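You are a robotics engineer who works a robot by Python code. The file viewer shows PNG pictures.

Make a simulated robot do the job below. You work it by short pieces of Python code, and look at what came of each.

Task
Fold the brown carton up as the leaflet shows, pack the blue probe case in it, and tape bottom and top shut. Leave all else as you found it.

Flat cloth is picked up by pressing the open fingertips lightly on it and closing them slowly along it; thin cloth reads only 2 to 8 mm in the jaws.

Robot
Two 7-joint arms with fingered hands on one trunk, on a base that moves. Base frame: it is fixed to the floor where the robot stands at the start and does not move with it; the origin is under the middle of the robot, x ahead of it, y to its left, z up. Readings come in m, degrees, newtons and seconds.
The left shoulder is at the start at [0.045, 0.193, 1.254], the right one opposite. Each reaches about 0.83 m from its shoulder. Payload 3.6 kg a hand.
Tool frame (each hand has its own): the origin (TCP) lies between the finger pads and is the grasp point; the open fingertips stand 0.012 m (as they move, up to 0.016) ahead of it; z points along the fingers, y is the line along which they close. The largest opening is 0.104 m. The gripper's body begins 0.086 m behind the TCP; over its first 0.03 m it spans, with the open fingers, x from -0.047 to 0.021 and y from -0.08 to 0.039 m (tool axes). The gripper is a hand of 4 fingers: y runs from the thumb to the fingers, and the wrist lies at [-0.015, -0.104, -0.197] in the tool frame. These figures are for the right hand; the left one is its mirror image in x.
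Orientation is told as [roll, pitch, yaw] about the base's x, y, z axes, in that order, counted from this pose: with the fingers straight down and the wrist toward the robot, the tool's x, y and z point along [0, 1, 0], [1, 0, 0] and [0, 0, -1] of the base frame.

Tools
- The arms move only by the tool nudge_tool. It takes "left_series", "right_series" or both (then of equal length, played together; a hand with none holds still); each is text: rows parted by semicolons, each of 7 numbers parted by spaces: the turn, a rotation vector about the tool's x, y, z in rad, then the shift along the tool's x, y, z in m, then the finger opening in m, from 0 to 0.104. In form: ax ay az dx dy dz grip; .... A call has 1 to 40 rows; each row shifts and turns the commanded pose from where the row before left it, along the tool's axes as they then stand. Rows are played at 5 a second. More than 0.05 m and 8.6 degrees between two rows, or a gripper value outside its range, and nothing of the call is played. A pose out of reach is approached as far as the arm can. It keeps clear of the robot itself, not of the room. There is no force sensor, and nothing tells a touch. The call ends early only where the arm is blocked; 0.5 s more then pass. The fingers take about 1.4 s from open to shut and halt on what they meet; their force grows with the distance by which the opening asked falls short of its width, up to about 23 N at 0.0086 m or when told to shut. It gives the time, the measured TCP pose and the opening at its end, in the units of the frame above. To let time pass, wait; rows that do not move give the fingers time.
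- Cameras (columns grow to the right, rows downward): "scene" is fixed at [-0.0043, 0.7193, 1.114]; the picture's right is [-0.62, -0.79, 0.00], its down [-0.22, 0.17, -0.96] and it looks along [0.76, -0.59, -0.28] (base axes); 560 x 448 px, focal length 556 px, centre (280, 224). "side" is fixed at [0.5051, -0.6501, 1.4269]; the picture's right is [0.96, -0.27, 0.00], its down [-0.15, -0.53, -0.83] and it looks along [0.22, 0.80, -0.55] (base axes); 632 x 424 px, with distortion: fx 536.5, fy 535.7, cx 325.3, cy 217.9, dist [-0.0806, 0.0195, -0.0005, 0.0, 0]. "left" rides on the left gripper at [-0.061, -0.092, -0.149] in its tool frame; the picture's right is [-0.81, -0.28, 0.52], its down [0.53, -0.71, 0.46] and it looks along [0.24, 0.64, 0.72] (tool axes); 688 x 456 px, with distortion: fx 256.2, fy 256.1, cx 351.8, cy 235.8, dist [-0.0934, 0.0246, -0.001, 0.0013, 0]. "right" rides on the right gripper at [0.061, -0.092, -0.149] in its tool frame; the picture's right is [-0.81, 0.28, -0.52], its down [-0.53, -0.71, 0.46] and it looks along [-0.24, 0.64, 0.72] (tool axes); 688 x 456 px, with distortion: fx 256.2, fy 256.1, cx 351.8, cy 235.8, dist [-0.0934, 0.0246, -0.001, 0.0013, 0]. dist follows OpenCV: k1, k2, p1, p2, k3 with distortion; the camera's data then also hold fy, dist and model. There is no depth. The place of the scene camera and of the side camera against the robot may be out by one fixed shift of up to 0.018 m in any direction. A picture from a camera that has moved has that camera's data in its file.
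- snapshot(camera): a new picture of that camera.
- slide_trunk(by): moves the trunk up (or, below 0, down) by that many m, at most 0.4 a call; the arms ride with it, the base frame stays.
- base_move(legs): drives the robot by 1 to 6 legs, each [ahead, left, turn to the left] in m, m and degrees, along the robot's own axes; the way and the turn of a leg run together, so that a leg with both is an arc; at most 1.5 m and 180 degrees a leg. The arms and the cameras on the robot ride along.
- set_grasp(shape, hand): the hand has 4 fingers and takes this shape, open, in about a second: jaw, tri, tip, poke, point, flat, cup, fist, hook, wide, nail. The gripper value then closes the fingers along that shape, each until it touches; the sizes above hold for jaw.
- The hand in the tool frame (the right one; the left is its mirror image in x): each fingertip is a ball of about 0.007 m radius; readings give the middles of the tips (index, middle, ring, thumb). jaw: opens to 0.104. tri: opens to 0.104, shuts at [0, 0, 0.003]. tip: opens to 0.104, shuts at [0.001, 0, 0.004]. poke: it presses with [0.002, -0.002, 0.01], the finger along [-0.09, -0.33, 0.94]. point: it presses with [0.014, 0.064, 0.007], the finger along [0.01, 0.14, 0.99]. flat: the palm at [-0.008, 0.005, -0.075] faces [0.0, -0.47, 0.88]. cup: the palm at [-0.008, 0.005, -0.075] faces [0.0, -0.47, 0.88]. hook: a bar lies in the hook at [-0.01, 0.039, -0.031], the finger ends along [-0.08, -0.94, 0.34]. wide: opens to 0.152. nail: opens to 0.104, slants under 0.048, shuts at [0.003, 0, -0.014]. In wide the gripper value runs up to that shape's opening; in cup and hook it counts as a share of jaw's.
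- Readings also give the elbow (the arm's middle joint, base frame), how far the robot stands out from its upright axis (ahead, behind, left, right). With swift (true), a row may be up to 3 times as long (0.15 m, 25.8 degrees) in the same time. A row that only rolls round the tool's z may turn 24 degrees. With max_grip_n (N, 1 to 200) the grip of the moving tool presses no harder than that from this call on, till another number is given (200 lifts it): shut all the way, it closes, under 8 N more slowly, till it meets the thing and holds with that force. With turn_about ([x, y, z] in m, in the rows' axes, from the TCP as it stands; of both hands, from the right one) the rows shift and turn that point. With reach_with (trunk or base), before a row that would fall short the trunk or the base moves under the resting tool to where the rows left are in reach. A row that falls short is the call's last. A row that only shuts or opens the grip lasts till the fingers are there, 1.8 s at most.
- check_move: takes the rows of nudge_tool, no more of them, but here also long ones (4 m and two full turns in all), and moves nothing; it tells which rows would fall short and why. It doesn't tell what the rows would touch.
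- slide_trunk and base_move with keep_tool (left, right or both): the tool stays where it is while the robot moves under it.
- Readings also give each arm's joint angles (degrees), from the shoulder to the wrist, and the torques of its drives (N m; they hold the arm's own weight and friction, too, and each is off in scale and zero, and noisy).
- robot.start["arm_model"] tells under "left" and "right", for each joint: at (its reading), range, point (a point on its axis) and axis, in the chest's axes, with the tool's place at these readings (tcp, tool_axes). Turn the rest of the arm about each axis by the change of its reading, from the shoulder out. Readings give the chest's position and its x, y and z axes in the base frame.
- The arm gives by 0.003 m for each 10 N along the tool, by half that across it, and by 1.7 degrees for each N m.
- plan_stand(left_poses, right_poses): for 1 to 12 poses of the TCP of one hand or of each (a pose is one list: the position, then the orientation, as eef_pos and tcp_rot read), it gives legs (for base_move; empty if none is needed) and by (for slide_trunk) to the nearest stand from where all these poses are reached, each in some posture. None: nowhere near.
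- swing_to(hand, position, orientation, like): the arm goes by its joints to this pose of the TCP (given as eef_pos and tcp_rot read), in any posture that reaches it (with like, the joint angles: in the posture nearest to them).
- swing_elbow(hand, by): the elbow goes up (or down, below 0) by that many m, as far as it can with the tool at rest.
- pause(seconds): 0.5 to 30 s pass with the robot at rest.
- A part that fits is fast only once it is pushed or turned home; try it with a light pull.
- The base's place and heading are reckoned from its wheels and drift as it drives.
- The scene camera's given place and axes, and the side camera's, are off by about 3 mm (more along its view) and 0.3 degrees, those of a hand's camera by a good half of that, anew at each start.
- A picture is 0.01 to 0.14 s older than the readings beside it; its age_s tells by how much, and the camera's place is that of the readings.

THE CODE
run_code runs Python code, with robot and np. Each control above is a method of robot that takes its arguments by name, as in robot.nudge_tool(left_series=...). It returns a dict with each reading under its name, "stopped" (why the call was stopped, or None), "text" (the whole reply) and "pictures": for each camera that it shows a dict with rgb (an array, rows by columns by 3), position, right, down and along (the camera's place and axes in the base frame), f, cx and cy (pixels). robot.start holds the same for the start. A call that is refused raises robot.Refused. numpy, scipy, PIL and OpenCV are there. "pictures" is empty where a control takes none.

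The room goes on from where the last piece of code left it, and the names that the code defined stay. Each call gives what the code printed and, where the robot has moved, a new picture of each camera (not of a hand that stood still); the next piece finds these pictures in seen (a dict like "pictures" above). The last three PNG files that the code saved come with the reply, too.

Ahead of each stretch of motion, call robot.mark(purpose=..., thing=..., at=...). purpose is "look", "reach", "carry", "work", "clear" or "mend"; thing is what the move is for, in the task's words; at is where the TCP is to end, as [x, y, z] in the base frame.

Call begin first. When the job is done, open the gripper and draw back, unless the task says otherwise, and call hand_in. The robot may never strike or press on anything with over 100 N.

Request:
begin()

```text
The code runs in /workdir/runs/start0.
t: 0.0
left_eef_pos: [0.3612, 0.2147, 0.9282]
left_tcp_rot: [0.0, 0.0, 0.0]
left_finger_gap: 0.1037
left_shape: jaw
left_fingertips: [[-0.0059, 0.0575, 0.0027], [0.0113, 0.0587, 0.0048], [0.0285, 0.06, 0.0002], [0.0002, -0.0586, 0.0015]]
left_joint angles: [10.3, 21.7, -0.2, 142.1, 14.9, -94.1, 17.2]
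left_joint torques: [4.35, 3.49, 2.96, 4.9, -0.14, 0.69, 0.1]
left_elbow: [0.0288, 0.3075, 0.9641]
right_eef_pos: [0.488, -0.1527, 0.945]
right_tcp_rot: [0.0, 0.0, 0.0]
right_finger_gap: 0.1035
right_shape: jaw
right_fingertips: [[0.0059, 0.0582, 0.0026], [-0.0113, 0.0588, 0.0036], [-0.0285, 0.059, 0.0003], [0.0001, -0.0593, 0.0016]]
right_joint angles: [38.4, 17.9, -17.8, 118.6, 10.8, -95.8, 23.9]
right_joint torques: [10.99, 1.0, 1.07, 6.6, -0.33, 0.74, 0.02]
right_elbow: [0.1722, -0.2772, 0.9783]
trunk travel left (down, up): [-0.479, 0.057]
robot x, y, heading: [0.0004, 0.0039, -0.0]
stands out: [0.564, 0.26, 0.373, 0.346]
chest position: [0.0253, 0.0015, 1.2607]
chest axes: [[0.9452, 0.0, -0.3264], [0.0, 1.0, 0.0], [0.3264, 0.0, 0.9452]]
at 0 s; pictures: scene, right, left, side
```

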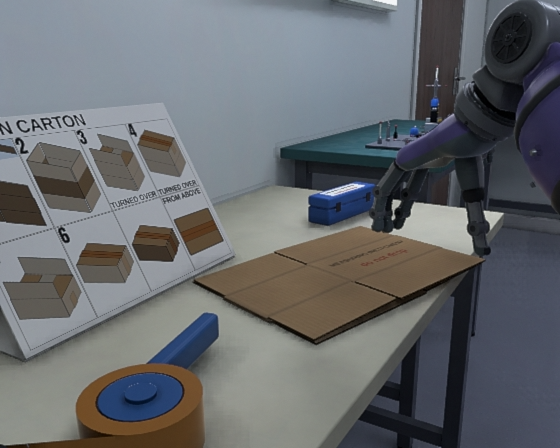

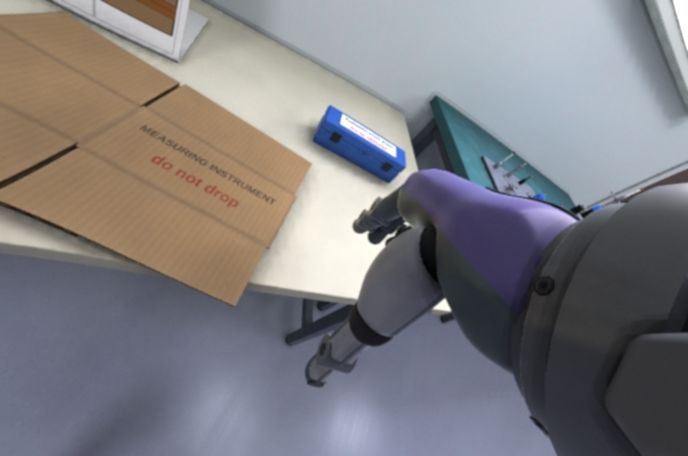

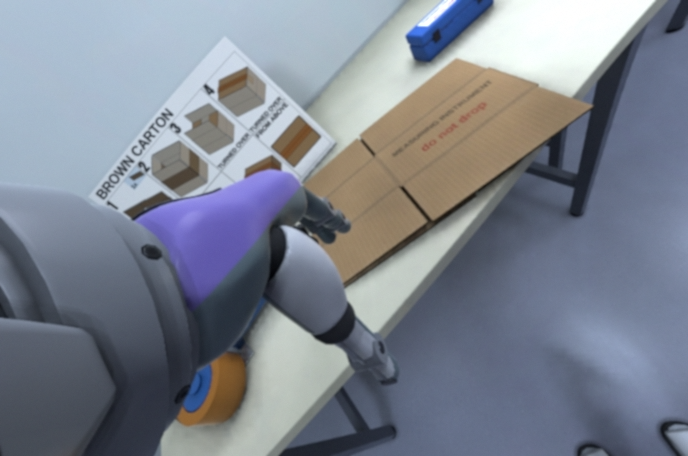

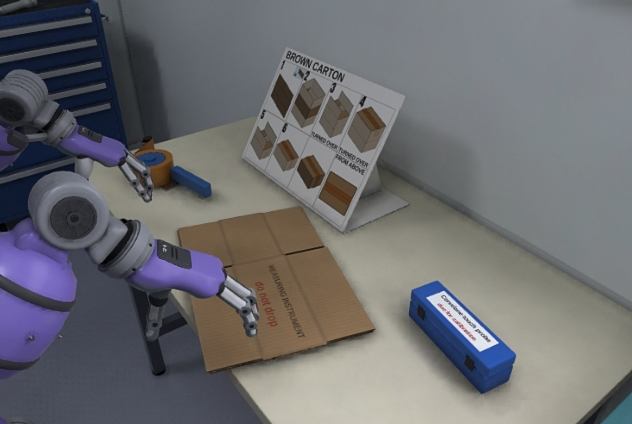

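```python
import numpy as np, cv2, os
from PIL import Image
S=robot.start
print({k:(v if k not in('pictures','text') else '...') for k,v in S.items()})
for k,p in S['pictures'].items():
    print(k,{a:(b if a!='rgb' else b.shape) for a,b in p.items()})
def crop(p,box,s,name):
    im=p['rgb'] if isinstance(p,dict) else p
    x0,y0,x1,y1=box
    c=cv2.resize(im[y0:y1,x0:x1],None,fx=s,fy=s,interpolation=cv2.INTER_CUBIC)
    Image.fromarray(c).save(name)
P=S['pictures']
crop(P['scene'],(0,90,250,370),4,'a.png')
crop(P['side'],(230,35,420,240),5,'b.png')
crop(P['left'],(80,25,350,230),4,'c.png')
print(os.listdir('.'))
```

```text
{'stopped': None, 'text': '...', 't': 0.0, 'left_eef_pos': [0.3612, 0.2147, 0.9282], 'left_tcp_rot': [0.0, 0.0, 0.0], 'left_finger_gap': 0.1037, 'left_shape': 'jaw', 'left_fingertips': [[-0.0059, 0.0575, 0.0027], [0.0113, 0.0587, 0.0048], [0.0285, 0.06, 0.0002], [0.0002, -0.0586, 0.0015]], 'left_joint angles': [10.3, 21.7, -0.2, 142.1, 14.9, -94.1, 17.2], 'left_joint torques': [4.35, 3.49, 2.96, 4.9, -0.14, 0.69, 0.1], 'left_elbow': [0.0288, 0.3075, 0.9641], 'right_eef_pos': [0.488, -0.1527, 0.945], 'right_tcp_rot': [0.0, 0.0, 0.0], 'right_finger_gap': 0.1035, 'right_shape': 'jaw', 'right_fingertips': [[0.0059, 0.0582, 0.0026], [-0.0113, 0.0588, 0.0036], [-0.0285, 0.059, 0.0003], [0.0001, -0.0593, 0.0016]], 'right_joint angles': [38.4, 17.9, -17.8, 118.6, 10.8, -95.8, 23.9], 'right_joint torques': [10.99, 1.0, 1.07, 6.6, -0.33, 0.74, 0.02], 'right_elbow': [0.1722, -0.2772, 0.9783], 'trunk travel left (down, up)': [-0.479, 0.057], 'robot x, y, heading': [0.0004, 0.0039, -0.0], 'stands out': [0.564, 0.26, 0.373, 0.346], 'chest position': [0.0253, 0.0015, 1.2607], 'chest axes': [[0.9452, 0.0, -0.3264], [0.0, 1.0, 0.0], [0.3264, 0.0, 0.9452]], 'pictures':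 '...', 'arm_model': {'left': {'at': [10.32, 21.75, -0.17, 142.15, 14.89, -94.13, 17.16], 'range': [[-66.0, 170.0], [-23.0, 147.0], [-147.0, 147.0], [2.0, 144.0], [-164.0, 164.0], [-115.0, 115.0], [-172.0, 172.0]], 'point': [[0.02, 0.1246, 0.0], [0.02, 0.1926, 0.0], [0.0356, 0.2273, -0.0855], [0.1006, 0.3081, -0.2799], [0.1698, 0.2876, -0.2156], [0.2623, 0.2299, -0.0529], [0.3079, 0.2299, -0.0836]], 'axis': [[0.0, -1.0, 0.0], [0.9838, 0.0, 0.1791], [-0.1663, -0.3705, 0.9138], [0.0634, -0.9288, -0.3651], [-0.4725, 0.2943, -0.8307], [-0.1647, -0.9555, -0.2448], [-0.8295, -0.0001, 0.5584]], 'slides': [False, False, False, False, False, False, False], 'tcp': [0.4254, 0.215, -0.2053], 'tool_axes': [[-0.0001, 1.0, 0.0], [0.9452, 0.0, 0.3264], [0.3264, 0.0001, -0.9452]]}, 'right': {'at': [38.42, 17.94, -17.81, 118.55, 10.82, -95.8, 23.89], 'range': [[-66.0, 170.0], [-23.0, 147.0], [-147.0, 147.0], [2.0, 144.0], [-164.0, 164.0], [-115.0, 115.0], [-172.0, 172.0]], 'point': [[0.02, -0.1246, 0.0], [0.02, -0.1926, 0.0], [0.0753, -0.2214, -0.0698], [0.2279, -0.2802, -0.2175], [0.2933, -0.247, -0.1546], [0.3764, -0.1681, 0.0042], [0.422, -0.1681, -0.0265]], 'axis': [[0.0, -1.0, 0.0], [-0.7835, 0.0, -0.6214], [0.5911, -0.3081, -0.7454], [0.0574, -0.9058, 0.4199], [0.4242, 0.4028, 0.8111], [0.2261, -0.9144, 0.3359], [0.8295, 0.0, -0.5585]], 'slides': [False, False, False, False, False, False, False], 'tcp': [0.5395, -0.1531, -0.1481], 'tool_axes': [[0.0, 1.0, 0.0], [0.9452, 0.0, 0.3264], [0.3264, 0.0, -0.9452]]}}}
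scene {'position': array([-0.0043,  0.7193,  1.114 ]), 'right': array([-0.6176, -0.7865,  0.    ]), 'down': array([-0.2171,  0.1705, -0.9612]), 'along': array([ 0.7559, -0.5936, -0.276 ]), 'f': 556.2, 'cx': 280.0, 'cy': 224.0, 'age_s': 0.021, 'rgb': (448, 560, 3)}
right {'position': array([ 0.3948, -0.0917,  1.0934]), 'right': array([ 0.275 , -0.8104,  0.5173]), 'down': array([-0.7132, -0.5329, -0.4555]), 'along': array([ 0.6448, -0.2437, -0.7245]), 'f': 256.2, 'cx': 351.8, 'cy': 235.8, 'fy': 256.1, 'dist': array([-0.0934,  0.0246, -0.001 ,  0.0013,  0.    ]), 'model': 'radial', 'age_s': 0.035, 'rgb': (456, 688, 3)}
left {'position': array([0.2678, 0.1537, 1.077 ]), 'right': array([-0.2747, -0.8107, -0.5171]), 'down': array([-0.7134,  0.5324, -0.4557]), 'along': array([ 0.6447,  0.2437, -0.7245]), 'f': 256.2, 'cx': 351.8, 'cy': 235.8, 'fy': 256.1, 'dist': array([-0.0934,  0.0246, -0.001 ,  0.0013,  0.    ]), 'model': 'radial', 'age_s': 0.017, 'rgb': (456, 688, 3)}
side {'position': array([ 0.5051, -0.6501,  1.4269]), 'right': array([ 0.9641, -0.2654,  0.    ]), 'down': array([-0.1469, -0.5338, -0.8328]), 'along': array([ 0.221 ,  0.8029, -0.5536]), 'f': 536.5, 'cx': 325.3, 'cy': 217.9, 'fy': 535.7, 'dist': array([-0.0806,  0.0195, -0.0005,  0.    ,  0.    ]), 'model': 'radial', 'age_s': 0.031, 'rgb': (424, 632, 3)}
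['now.json', '.link', '.new', 'a.png', '.mark', 'c.png', '.shown', 'printed.txt', 'pics', 'b.png']
at 0 s; pictures: a.png, b.png, c.png
```

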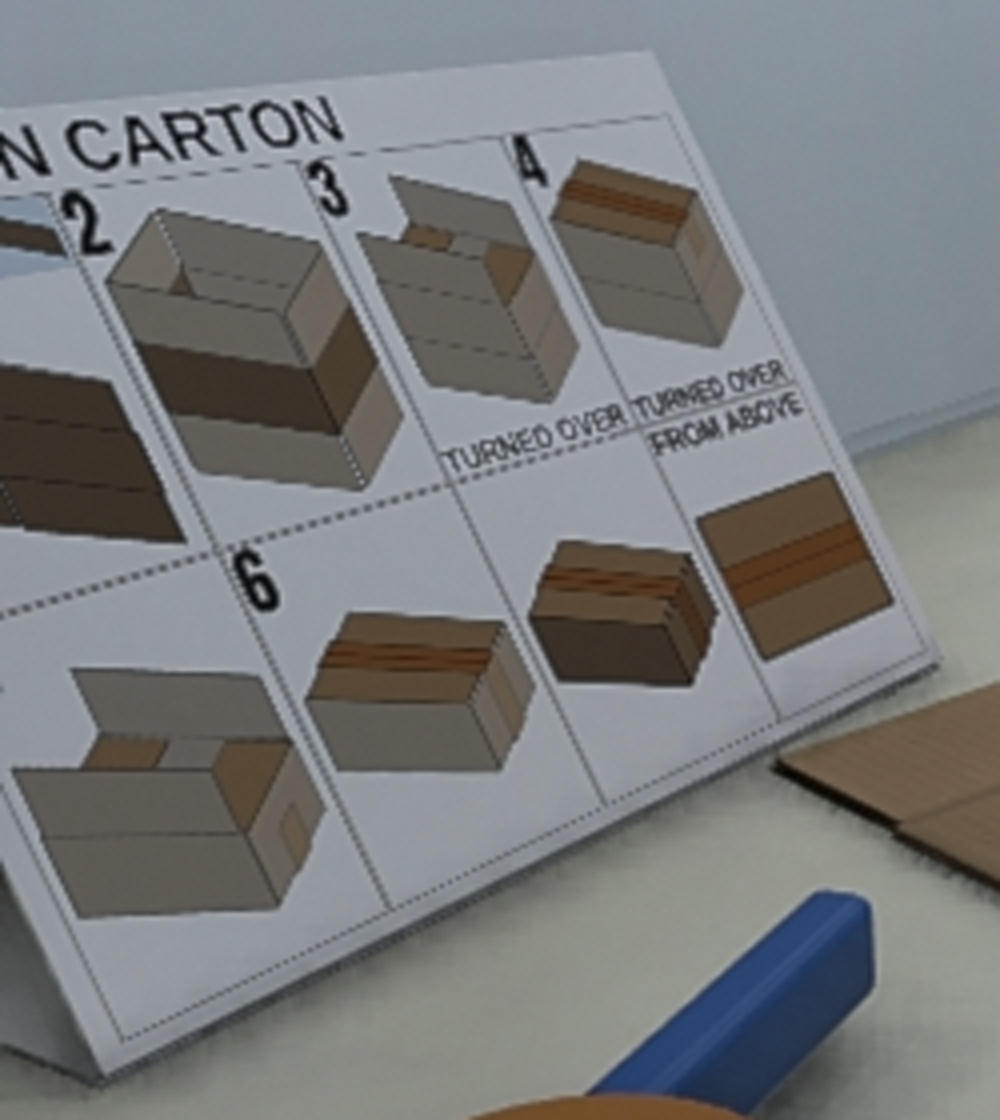

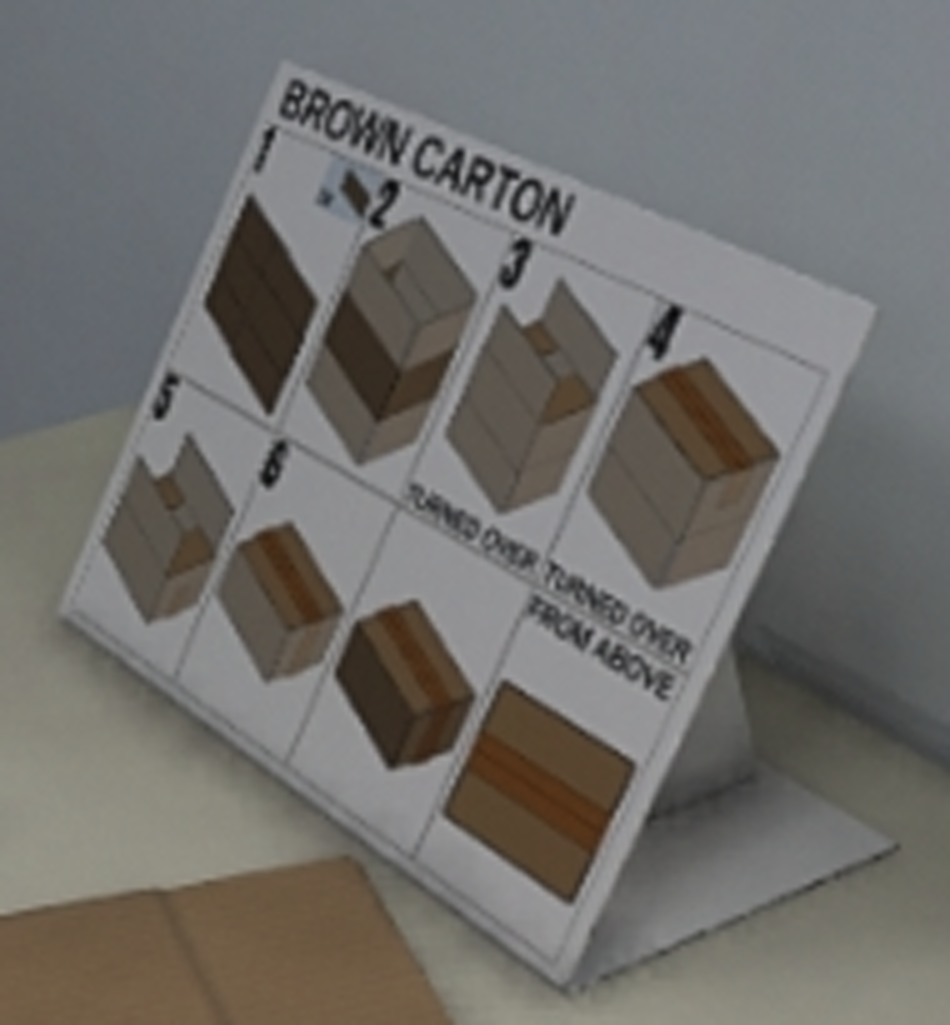

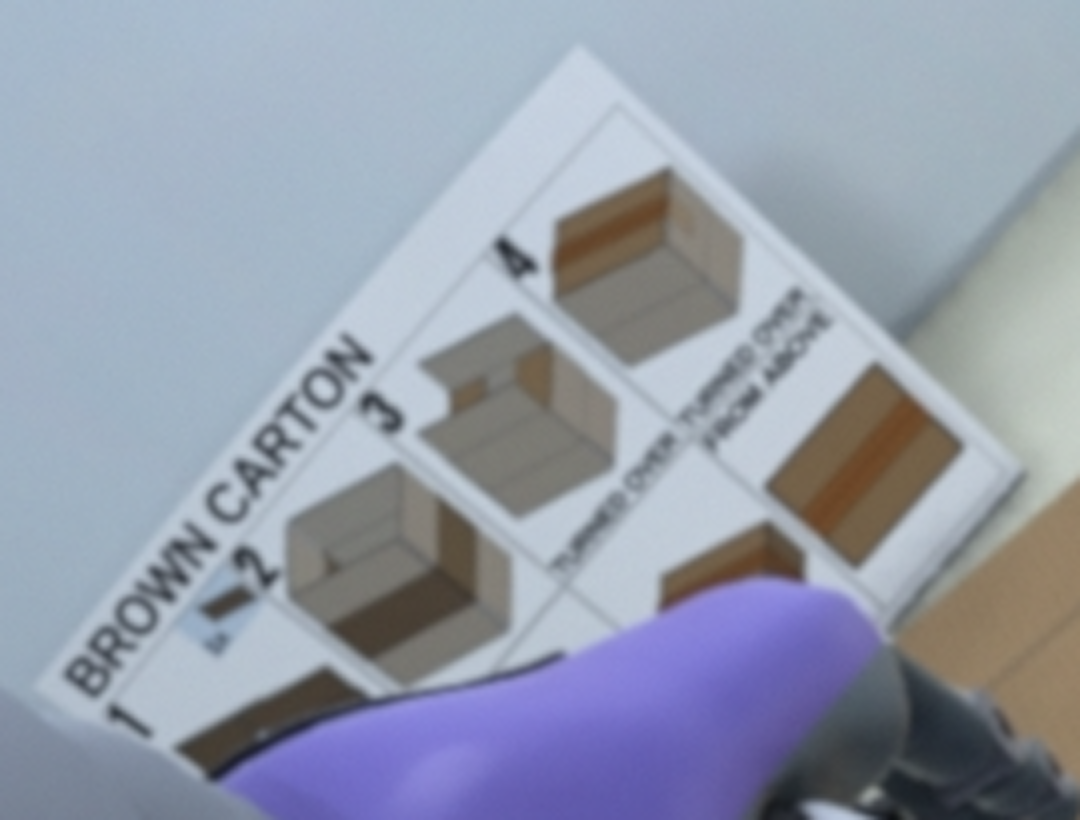

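```python
crop(P['scene'],(0,290,240,448),5,'a.png')
crop(P['side'],(110,120,230,215),8,'b.png')
crop(P['scene'],(180,170,500,355),4,'c.png')
```

```text
at 0 s; pictures: a.png, b.png, c.png
```

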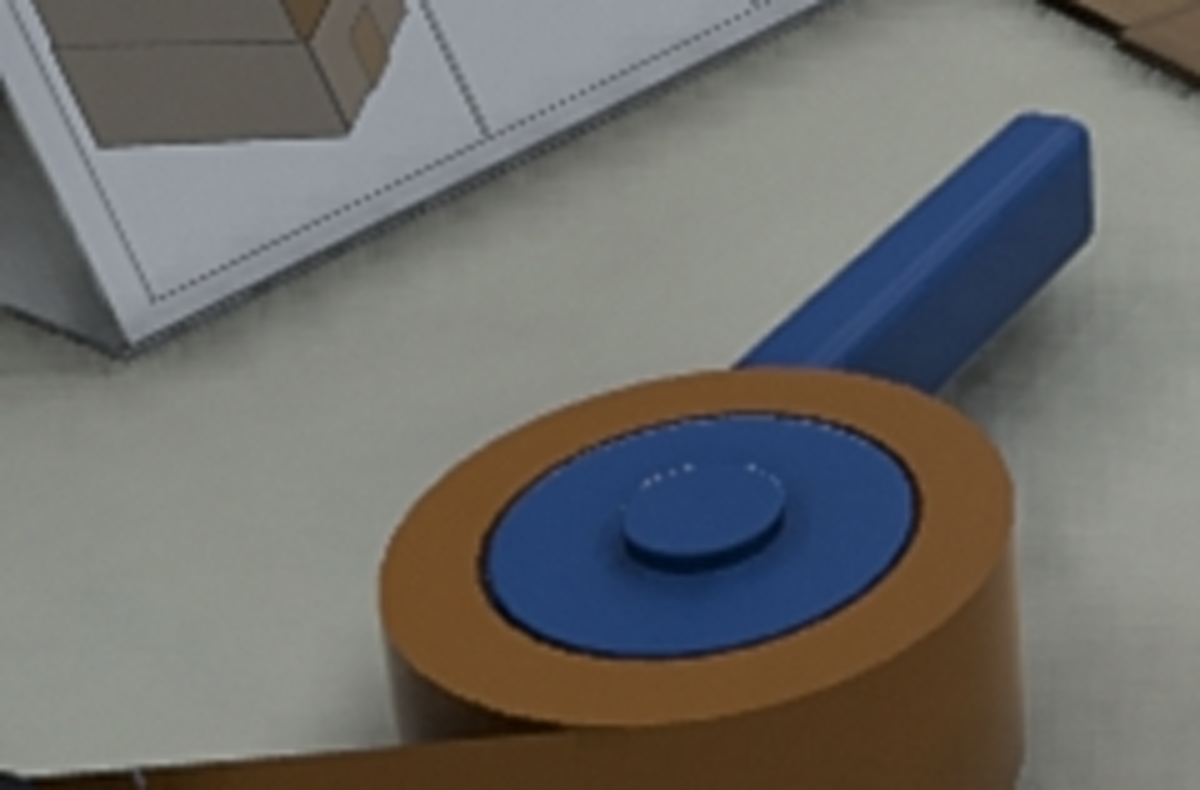

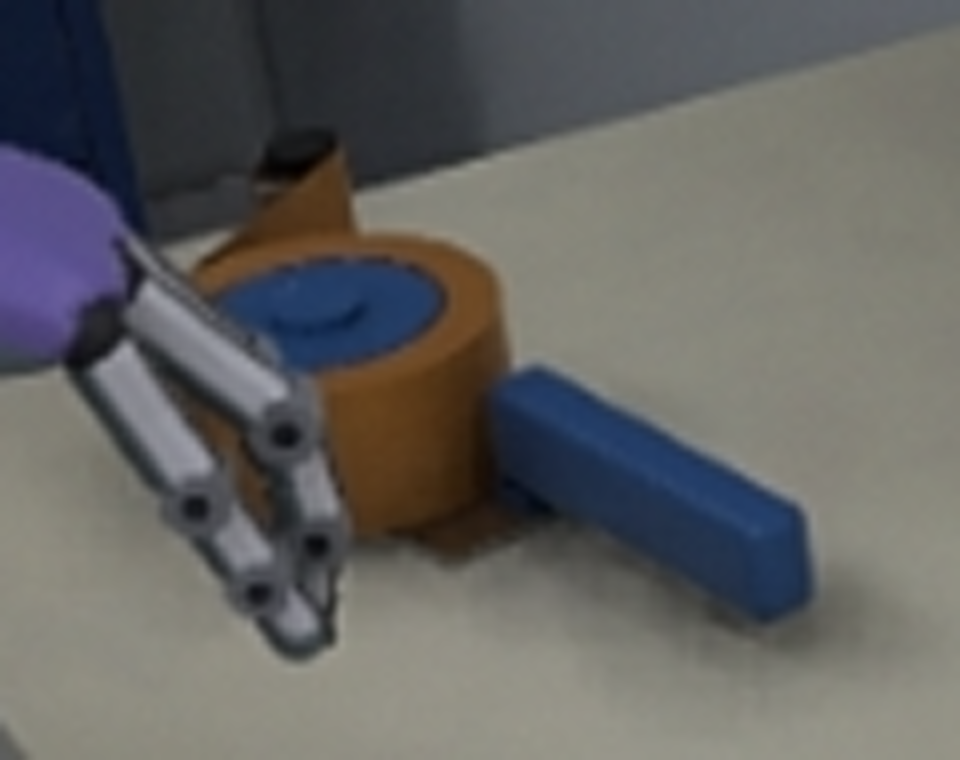

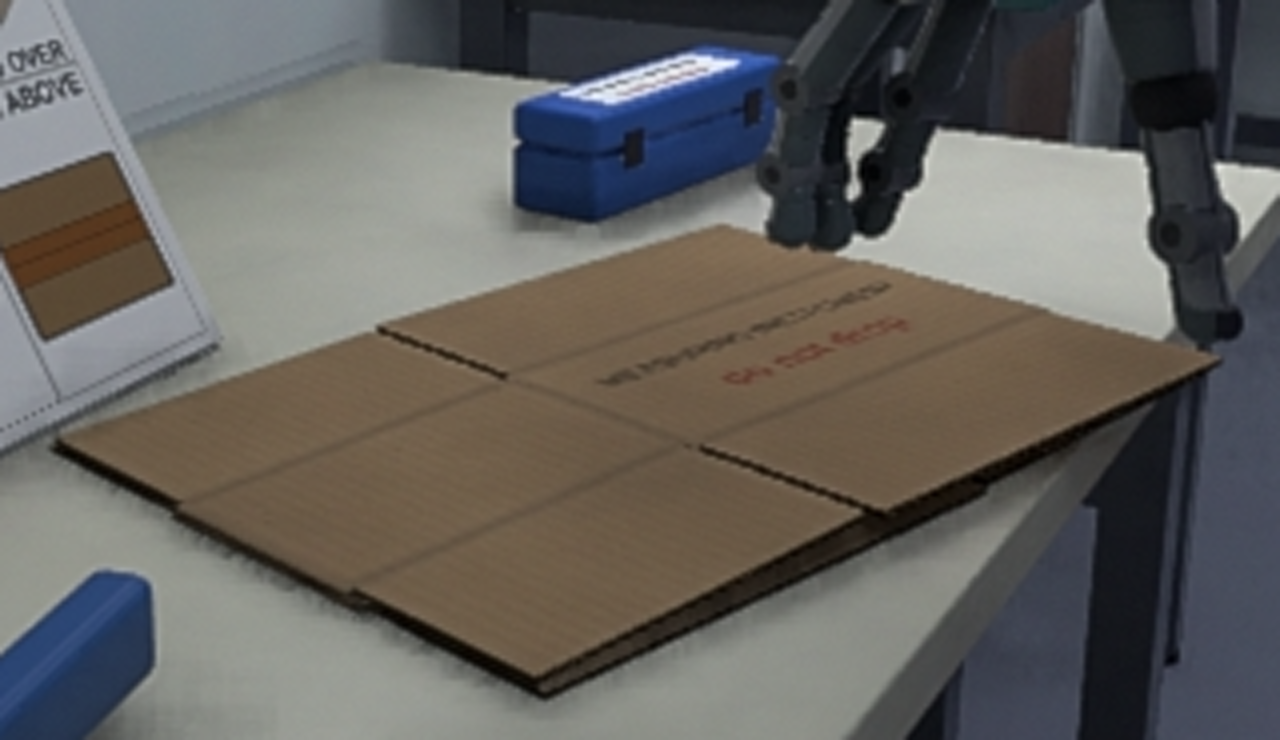

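```python
crop(P['right'],(0,0,420,320),3,'a.png')
crop(P['side'],(160,190,400,390),5,'b.png')
crop(P['left'],(150,40,610,450),2.6,'c.png')
```

```text
at 0 s; pictures: a.png, b.png, c.png
```

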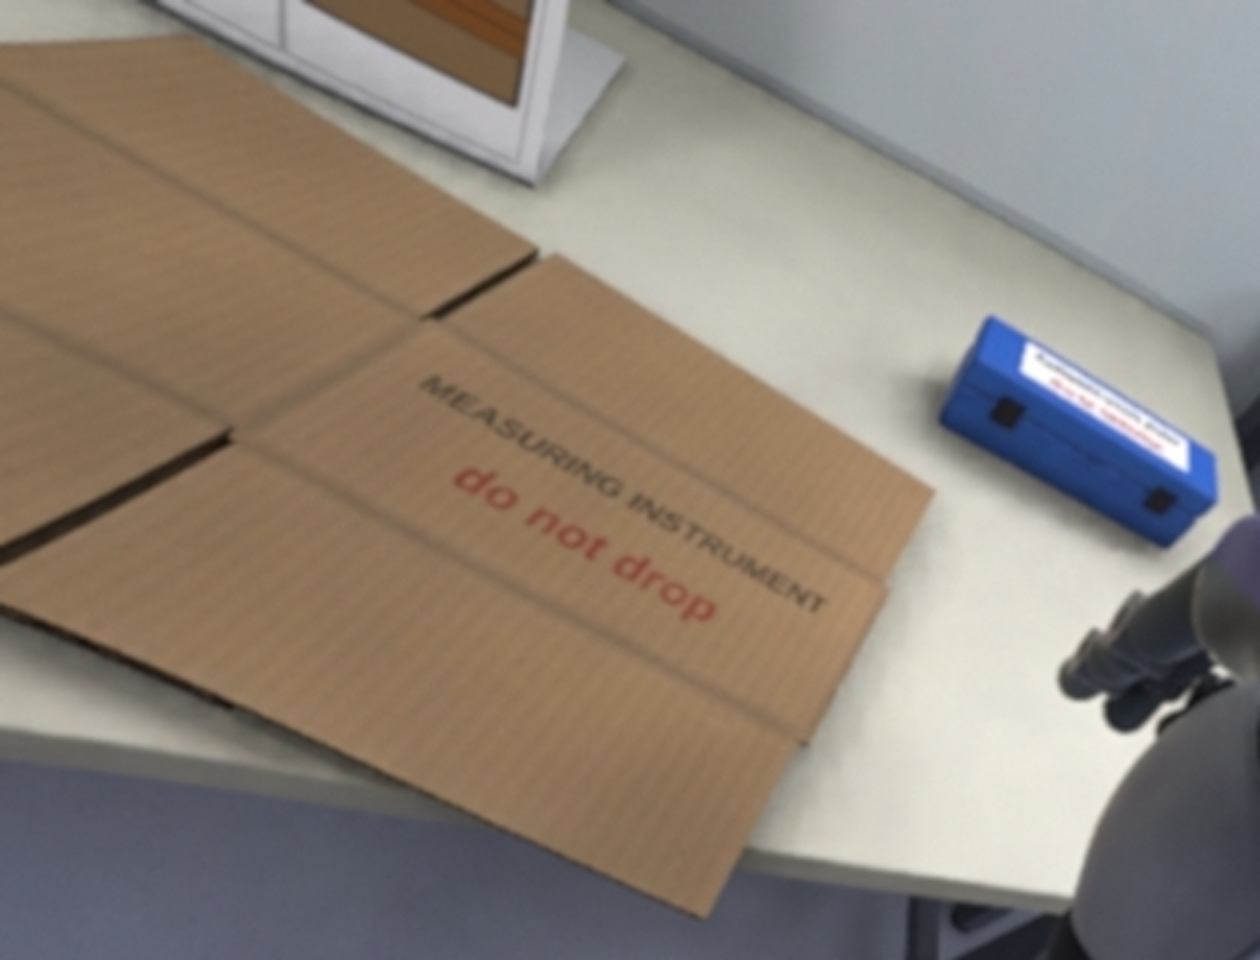

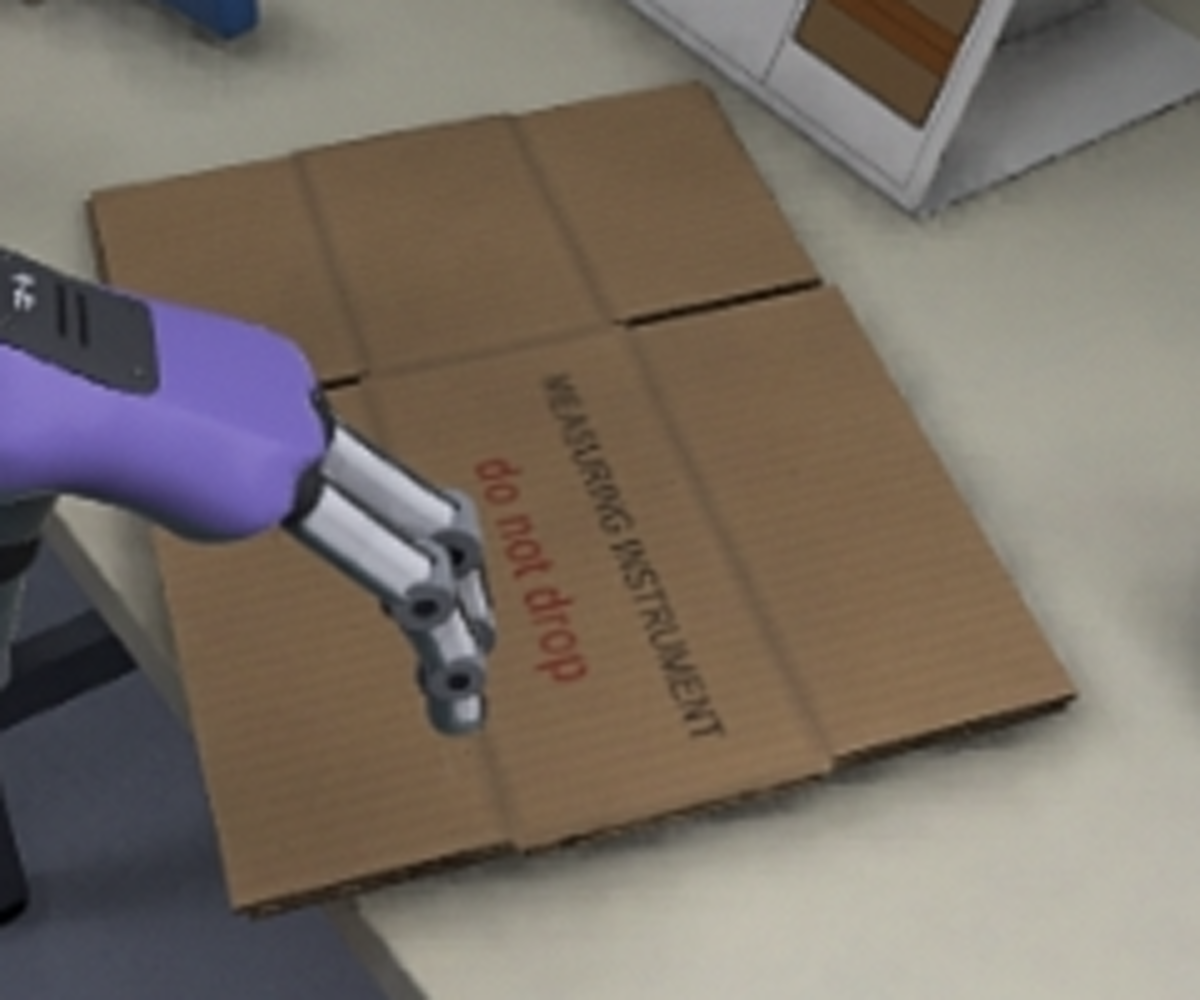

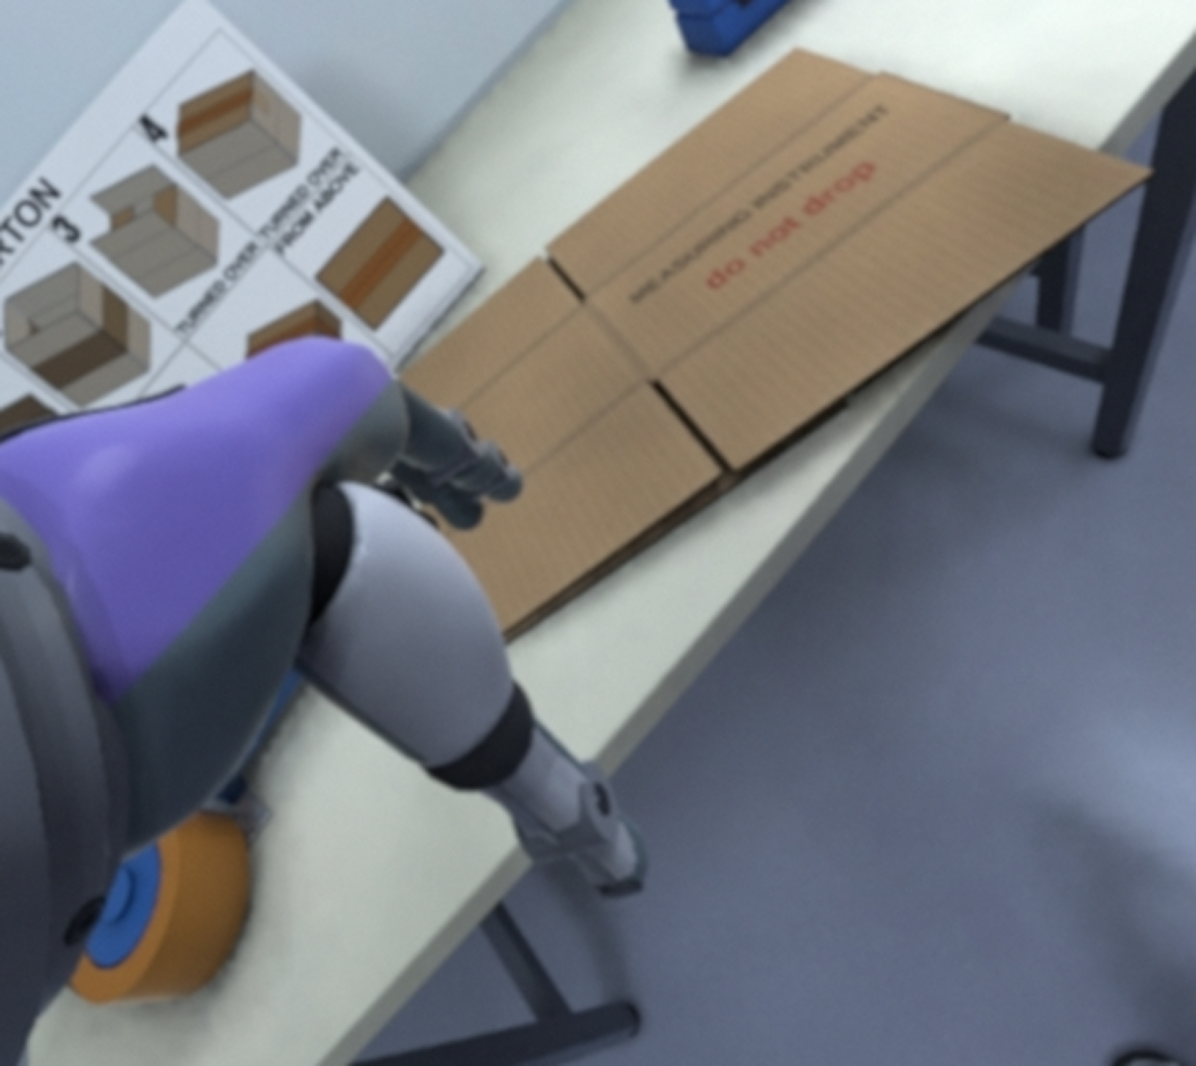

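```python
from scipy.spatial.transform import Rotation as Rot, Slerp
from scipy.optimize import least_squares
np.set_printoptions(precision=4,suppress=True,linewidth=160)
OFF={'scene':np.zeros(3),'side':np.zeros(3)}
def camR(p): 
    M=np.array([p['right'],p['down'],p['along']],float)
    u,s,v=np.linalg.svd(M); return u@v
def cname(p):
    return {560:'scene',632:'side'}.get(p['rgb'].shape[1],'hand')
def cpos(p): return np.array(p['position'])+OFF.get(cname(p),np.zeros(3))
def K(p): return np.array([[p['f'],0,p['cx']],[0,p.get('fy',p['f']),p['cy']],[0,0,1.]])
def proj(p,X):
    X=np.atleast_2d(np.array(X,float)); c=(X-cpos(p))@camR(p).T
    d=np.array(p.get('dist',np.zeros(5)),float)
    x=c[:,0]/c[:,2];y=c[:,1]/c[:,2];r2=x*x+y*y
    k=1+d[0]*r2+d[1]*r2*r2
    xd=x*k+2*d[2]*x*y+d[3]*(r2+2*x*x); yd=y*k+d[2]*(r2+2*y*y)+2*d[3]*x*y
    o=np.stack([p['f']*xd+p['cx'],p.get('fy',p['f'])*yd+p['cy']],1)
    return o[0] if len(o)==1 else o
def ray(p,uv):
    d=np.array(p.get('dist',np.zeros(5)),float)
    n=cv2.undistortPointsIter(np.array([[uv]],float),K(p),d,None,None,(3,100,1e-9))[0,0]
    v=camR(p).T@np.array([n[0],n[1],1]); return v/np.linalg.norm(v)
def onz(p,uv,z):
    v=ray(p,uv);o=cpos(p);return o+v*(z-o[2])/v[2]
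def onplane(p,uv,q,n):
    v=ray(p,uv);o=cpos(p);return o+v*np.dot(np.array(q)-o,n)/np.dot(v,n)
def tri(*obs):
    A=np.zeros((3,3));b=np.zeros(3)
    for p,uv in obs:
        v=ray(p,uv);M=np.eye(3)-np.outer(v,v);A+=M;b+=M@cpos(p)
    X=np.linalg.solve(A,b)
    return X,[np.round(proj(p,X)-uv,1) for p,uv in obs]
def un(o,s,uv): return np.array(o)+np.array(uv)/s   # continuous coords (pixel edges at integers)
obs={
'A':dict(scene=(58,442),side=(703,80),right=(200,36)),
'B':dict(scene=(541,680),side=(90,196)),
'C':dict(scene=(1220,357),side=(232,909),right=(708,918),left=(1153,173)),
'D':dict(scene=(722,225),side=(1077,694),right=(935,490),left=(798,48)),
'sfi':dict(scene=(507,378),side=(620,324),right=(425,319),left=(584,299)),
'sni':dict(scene=(700,449),side=(367,376),right=(230,433),left=(652,381)),
'lf':dict(scene=(178,512),side=(515,115)),
'ln':dict(scene=(350,591),side=(297,153)),
'rf':dict(scene=(860,262),side=(832,770),right=(888,587),left=(880,72)),
'rn':dict(scene=(1045,312),side=(522,852),right=(808,745),left=(1010,116)),
}
cr=dict(scene=((180,170),4),side=((160,190),5),right=((0,0),3),left=((150,40),2.6))
O={k:{c:un(*cr[c],uv) for c,uv in v.items()} for k,v in obs.items()}
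for k,v in O.items():
    print(k,'fixed',*tri(*[(P[c],v[c]) for c in ('scene','side')]))
    if 'left' in v: print('   hand',*tri(*[(P[c],v[c]) for c in ('left','right')]))
```

```text
A fixed [0.7159 0.3257 0.7924] [array([-1.3, -1.6]), array([-0.6,  1.3])]
B fixed [0.4505 0.3088 0.7925] [array([-0.7, -0.6]), array([-0.4,  0.4])]
C fixed [ 0.4751 -0.0932  0.8003] [array([-0.2, -0.1]), array([-0.2,  0.2])]
   hand [ 0.4828 -0.0962  0.7901] [array([0.4, 0.1]), array([ 0. , -0.4])]
D fixed [ 0.7462 -0.0759  0.7997] [array([-0.5, -0.5]), array([-0.5,  0.8])]
   hand [ 0.753  -0.0754  0.7921] [array([-0.1, -0.1]), array([-0. ,  0.2])]
sfi fixed [0.6442 0.1556 0.7996] [array([-0.6, -0.6]), array([-0.4,  0.6])]
   hand [0.6485 0.154  0.7944] [array([0.5, 0.4]), array([ 0.1, -0.9])]
sni fixed [0.5447 0.1475 0.7993] [array([-1.8, -1.5]), array([-1.2,  1.5])]
   hand [0.5506 0.1479 0.792 ] [array([-0., -0.]), array([-0. ,  0.1])]
lf fixed [0.6319 0.3238 0.7906] [array([-1.1, -1.2]), array([-0.5,  0.9])]
ln fixed [0.5371 0.317  0.7926] [array([-1.1, -1. ]), array([-0.5,  0.8])]
rf fixed [ 0.6623 -0.0844  0.7983] [array([-0.2, -0.2]), array([-0.2,  0.3])]
   hand [ 0.6698 -0.0845  0.7913] [array([0.1, 0.1]), array([ 0. , -0.1])]
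rn fixed [ 0.5621 -0.0919  0.7979] [array([-0.5, -0.3]), array([-0.4,  0.5])]
   hand [ 0.5678 -0.0934  0.7901] [array([0.5, 0.2]), array([ 0.1, -0.6])]
at 0 s; pictures: none, as the robot has not moved
```

```python
R0=np.array([[0,1,0],[1,0,0],[0,0,-1.]]).T
def rpy2R(rpy): return Rot.from_euler('xyz',rpy,degrees=True).as_matrix()@R0
def R2rpy(R): return Rot.from_matrix(R@R0.T).as_euler('xyz',degrees=True)
def tips(st,h):
    return np.array(st[h+'_eef_pos'])+np.array(st[h+'_fingertips'])@rpy2R(st[h+'_tcp_rot']).T
def view(p,box=None,s=3,name='a.png',pts=(),lines=(),grid=False,gain=1.0):
    im=p['rgb']
    if box is None: box=(0,0,im.shape[1],im.shape[0])
    x0,y0,x1,y1=box
    c=cv2.resize(im[y0:y1,x0:x1],None,fx=s,fy=s,interpolation=cv2.INTER_CUBIC)
    c=np.clip(c.astype(float)*gain,0,255).astype(np.uint8).copy()
    def f(X): 
        u=(proj(p,X)-[x0,y0])*s; return int(round(u[0])),int(round(u[1]))
    def infront(X): return np.dot(np.array(X)-cpos(p),p['along'])>0.02
    for X in pts:
        if infront(X): cv2.circle(c,f(X),3,(255,0,0),-1)
    for L in lines:
        for a,b in zip(L[:-1],L[1:]):
            q=[np.array(a)*(1-t)+np.array(b)*t for t in np.linspace(0,1,9)]
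            for u,v in zip(q[:-1],q[1:]):
                if infront(u) and infront(v): cv2.line(c,f(u),f(v),(0,255,0),1,cv2.LINE_AA)
    Image.fromarray(c).save(name)
T=np.vstack([tips(S,'left'),tips(S,'right')])
view(P['scene'],(350,150,520,280),7,'a.png',pts=T,gain=1.5)
view(P['side'],(110,150,280,360),5,'b.png',pts=T,gain=1.3)
```

```text
at 0 s; pictures: a.png, b.png
```

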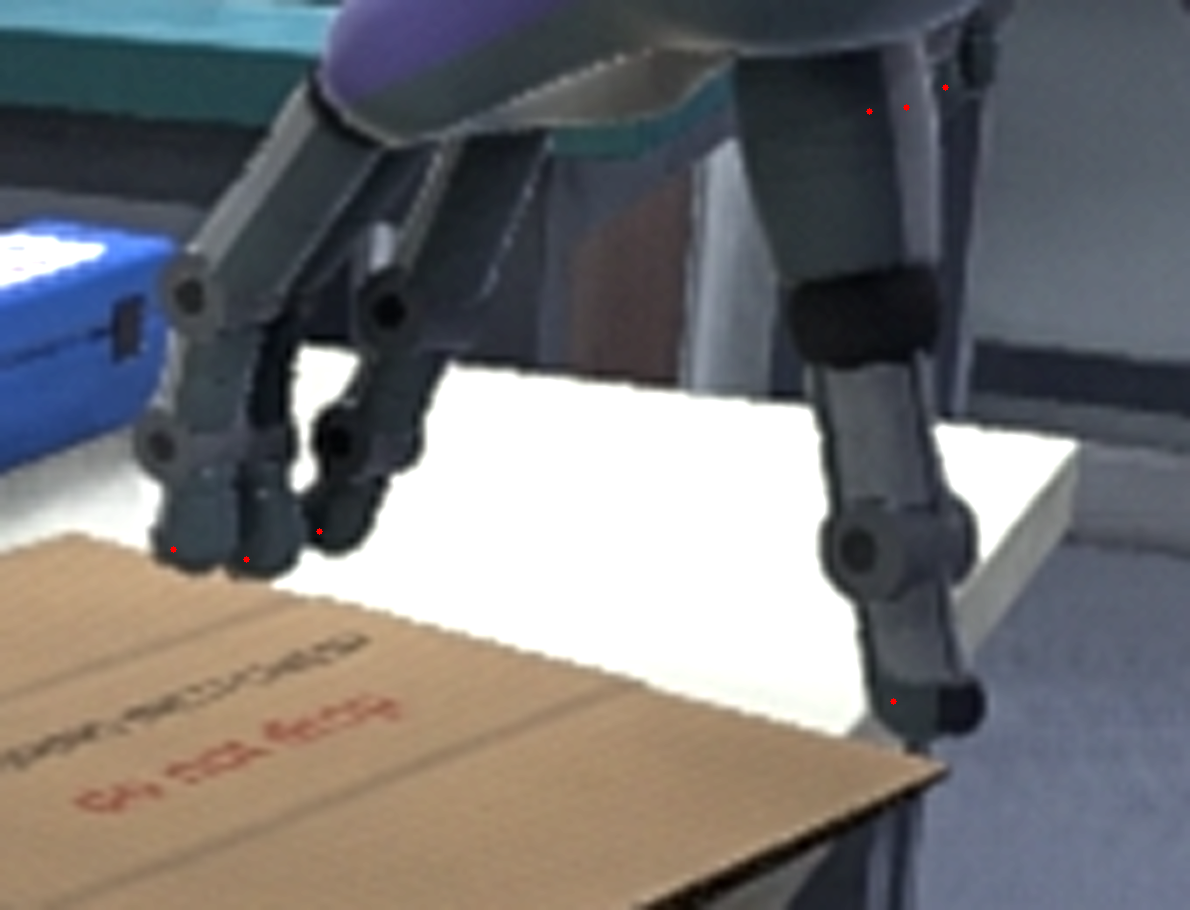

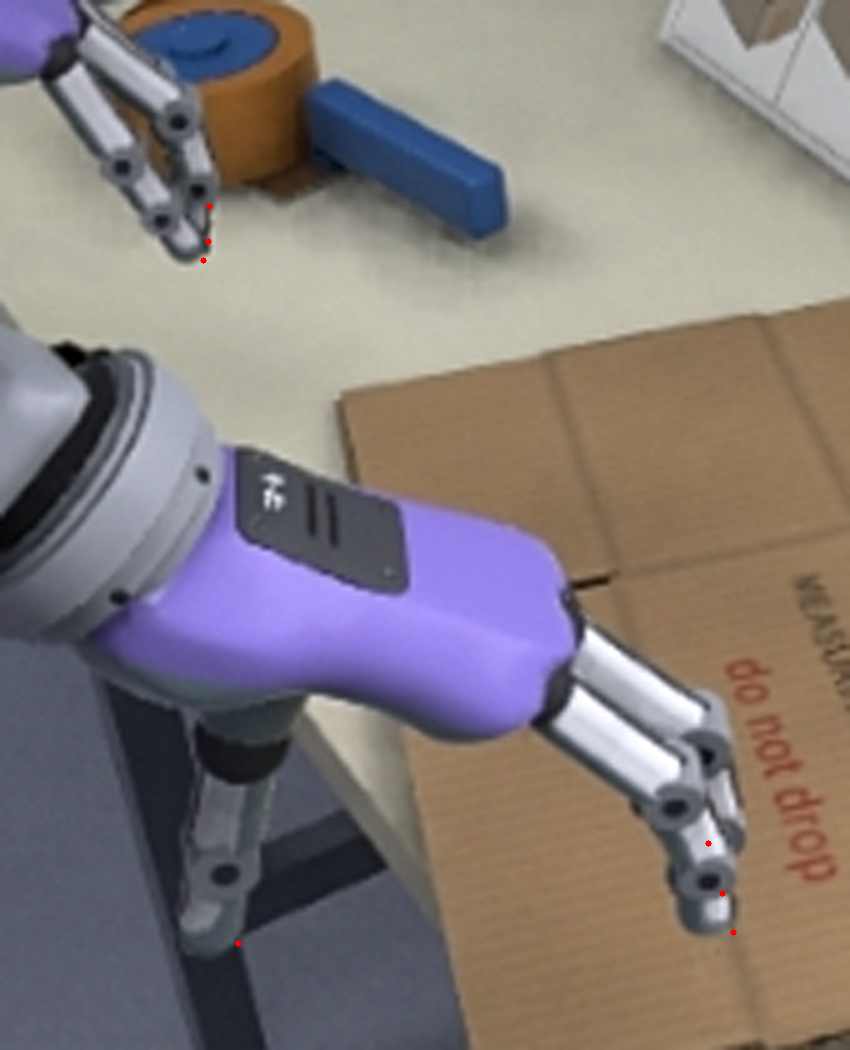

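```python
tl=tips(S,'left');tr=tips(S,'right')
known=[('scene',un((350,150),7,(197,532)),tl[2]),('scene',un((350,150),7,(265,540)),tl[1]),('scene',un((350,150),7,(340,520)),tl[0]),('scene',un((350,150),7,(912,697)),tl[3]),
('side',un((110,150),5,(705,910)),tr[2]),('side',un((110,150),5,(210,930)),tr[3]),('side',un((110,150),5,(187,240)),tl[0])]
import copy
names=list(O)
def adj(p,dp,dr):
    q=dict(p);q['position']=np.array(p['position'])+dp
    M=Rot.from_rotvec(dr).as_matrix()
    for k in('right','down','along'): q[k]=M@np.array(p[k])
    return q
cams=['scene','side','left','right']
def res(x):
    sh=x[:3];r=[sh/0.012]
    C={}
    for i,c in enumerate(cams):
        d=x[3+6*i:9+6*i];fx=c in('scene','side')
        C[c]=adj(P[c],d[:3]+(sh if fx else 0),d[3:])
        r+=[d[:3]/(0.002 if fx else 0.0012),d[3:]/np.radians(0.2 if fx else 0.12)]
    X=x[27:].reshape(-1,3)
    for k,Xk in zip(names,X):
        for c,uv in O[k].items(): r.append((proj(C[c],Xk)-uv)/0.6)
    for c,uv,Xk in known: r.append((proj(C[c],Xk)-uv)/1.2)
    return np.concatenate(r)
x0=np.concatenate([np.zeros(27)]+[tri(*[(P[c],uv) for c,uv in O[k].items()])[0] for k in names])
sol=least_squares(res,x0);x=sol.x
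print(sol.cost,x[:3],x[3:27].reshape(4,6))
CX={k:v for k,v in zip(names,x[27:].reshape(-1,3))}
for k,v in CX.items():print(k,v)
ADJ={c:(x[3+6*i:6+6*i]+x[:3],x[6+6*i:9+6*i]) for i,c in enumerate(cams[:2])}
def fix(pics):
    return {k:(adj(p,*ADJ[k]) if k in ADJ else p) for k,p in pics.items()}
Q=fix(P)
d=lambda a,b:round(np.linalg.norm(CX[a]-CX[b]),4)
print('AB',d('A','B'),'CD',d('C','D'),'BC',d('B','C'),'AD',d('A','D'),'H',d('sfi','sni'),d('rf','rn'),d('lf','ln'),'W',d('lf','sfi'),d('ln','sni'),'L',d('sfi','rf'),d('sni','rn'))
```

```text
19.995207310419566 [ 0.0041  0.     -0.003 ] [[-0.0008 -0.0001  0.0012  0.0037 -0.0013  0.0007]
 [ 0.001   0.0001 -0.0013 -0.0037 -0.0003  0.0005]
 [-0.0003 -0.001   0.0007 -0.0018  0.0003 -0.0001]
 [ 0.0003 -0.      0.     -0.0005 -0.0002 -0.0007]]
A [0.7232 0.3236 0.7865]
B [0.4569 0.3064 0.7865]
C [ 0.4812 -0.0959  0.794 ]
D [ 0.7519 -0.0766  0.7937]
sfi [0.6496 0.1535 0.7938]
sni [0.55   0.1461 0.7934]
lf [0.6381 0.3222 0.7846]
ln [0.5434 0.3149 0.7865]
rf [ 0.6682 -0.0855  0.7928]
rn [ 0.5673 -0.094   0.792 ]
AB 0.2668 CD 0.2714 BC 0.4032 AD 0.4013 H 0.0999 0.1013 0.095 W 0.1694 0.1691 L 0.2397 0.2407
at 0 s; pictures: none, as the robot has not moved
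```

```python
def topview(p,z,xr=(0.0,1.3),yr=(-0.6,1.0),res=0.0015,name='a.png',gain=1.2,step=0.1):
    xs=np.arange(xr[1],xr[0],-res);ys=np.arange(yr[1],yr[0],-res)
    Y,X=np.meshgrid(ys,xs);W=np.stack([X.ravel(),Y.ravel(),np.full(X.size,z)],1)
    uv=proj(p,W)-0.5
    c=(W-cpos(p))@camR(p).T
    bad=(c[:,2]<0.02)|(np.hypot(c[:,0],c[:,1])/np.maximum(c[:,2],1e-6)>2.2)
    uv[bad]=-10
    im=cv2.remap(p['rgb'],uv[:,0].reshape(X.shape).astype(np.float32),uv[:,1].reshape(X.shape).astype(np.float32),cv2.INTER_CUBIC)
    im=np.clip(im*gain,0,255).astype(np.uint8)
    ov=im.copy()
    for x in np.arange(np.ceil(xr[0]/step)*step,xr[1],step):
        r=int(round((xr[1]-x)/res));cv2.line(ov,(0,r),(im.shape[1],r),(0,255,255),1);cv2.putText(im,'%.2f'%x,(2,r-2),0,0.4,(255,255,0),1);cv2.putText(ov,'%.2f'%x,(2,r-2),0,0.4,(255,255,0),1)
    for y in np.arange(np.ceil(yr[0]/step)*step,yr[1],step):
        c=int(round((yr[1]-y)/res));cv2.line(ov,(c,0),(c,im.shape[0]),(0,255,255),1);cv2.putText(im,'%.2f'%y,(c+2,12),0,0.4,(255,255,0),1);cv2.putText(ov,'%.2f'%y,(c+2,12),0,0.4,(255,255,0),1)
    im=(im*0.7+ov*0.3).astype(np.uint8)
    if name: Image.fromarray(im).save(name)
    return im
topview(Q['side'],0.78,name='a.png');topview(Q['scene'],0.78,name='b.png');topview(Q['left'],0.78,name='c.png',gain=1)
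print('leaflet corner',tri((Q['side'],un((160,190),5,(920,217))),(Q['right'],un((0,0),3,(535,185))),(Q['scene'],un((180,170),4,(220,345))),(Q['left'],un((150,40),2.6,(485,272)))))
print('leaflet corner2',tri((Q['side'],un((230,35),5,(58,615))),(Q['scene'],un((0,90),4,(103,1082)))))
print('leaflet top r',tri((Q['side'],un((230,35),5,(878,307))),(Q['scene'],un((0,90),4,(652,50))),(Q['left'],un((80,25),4,(580,44)))))
```

```text
leaflet corner (array([0.7853, 0.2079, 0.7814]), [array([-0.6, -0.1]), array([-0.5,  0.1]), array([-0.9,  1. ]), array([ 0.3, -1.6])])
leaflet corner2 (array([0.6301, 0.5971, 0.7834]), [array([ 0.2, -0.5]), array([0.7, 0.9])])
leaflet top r (array([0.9213, 0.261 , 1.0453]), [array([-0.3, -0.4]), array([-0.3,  0.7]), array([ 0.2, -0.7])])
at 0 s; pictures: a.png, b.png, c.png
```

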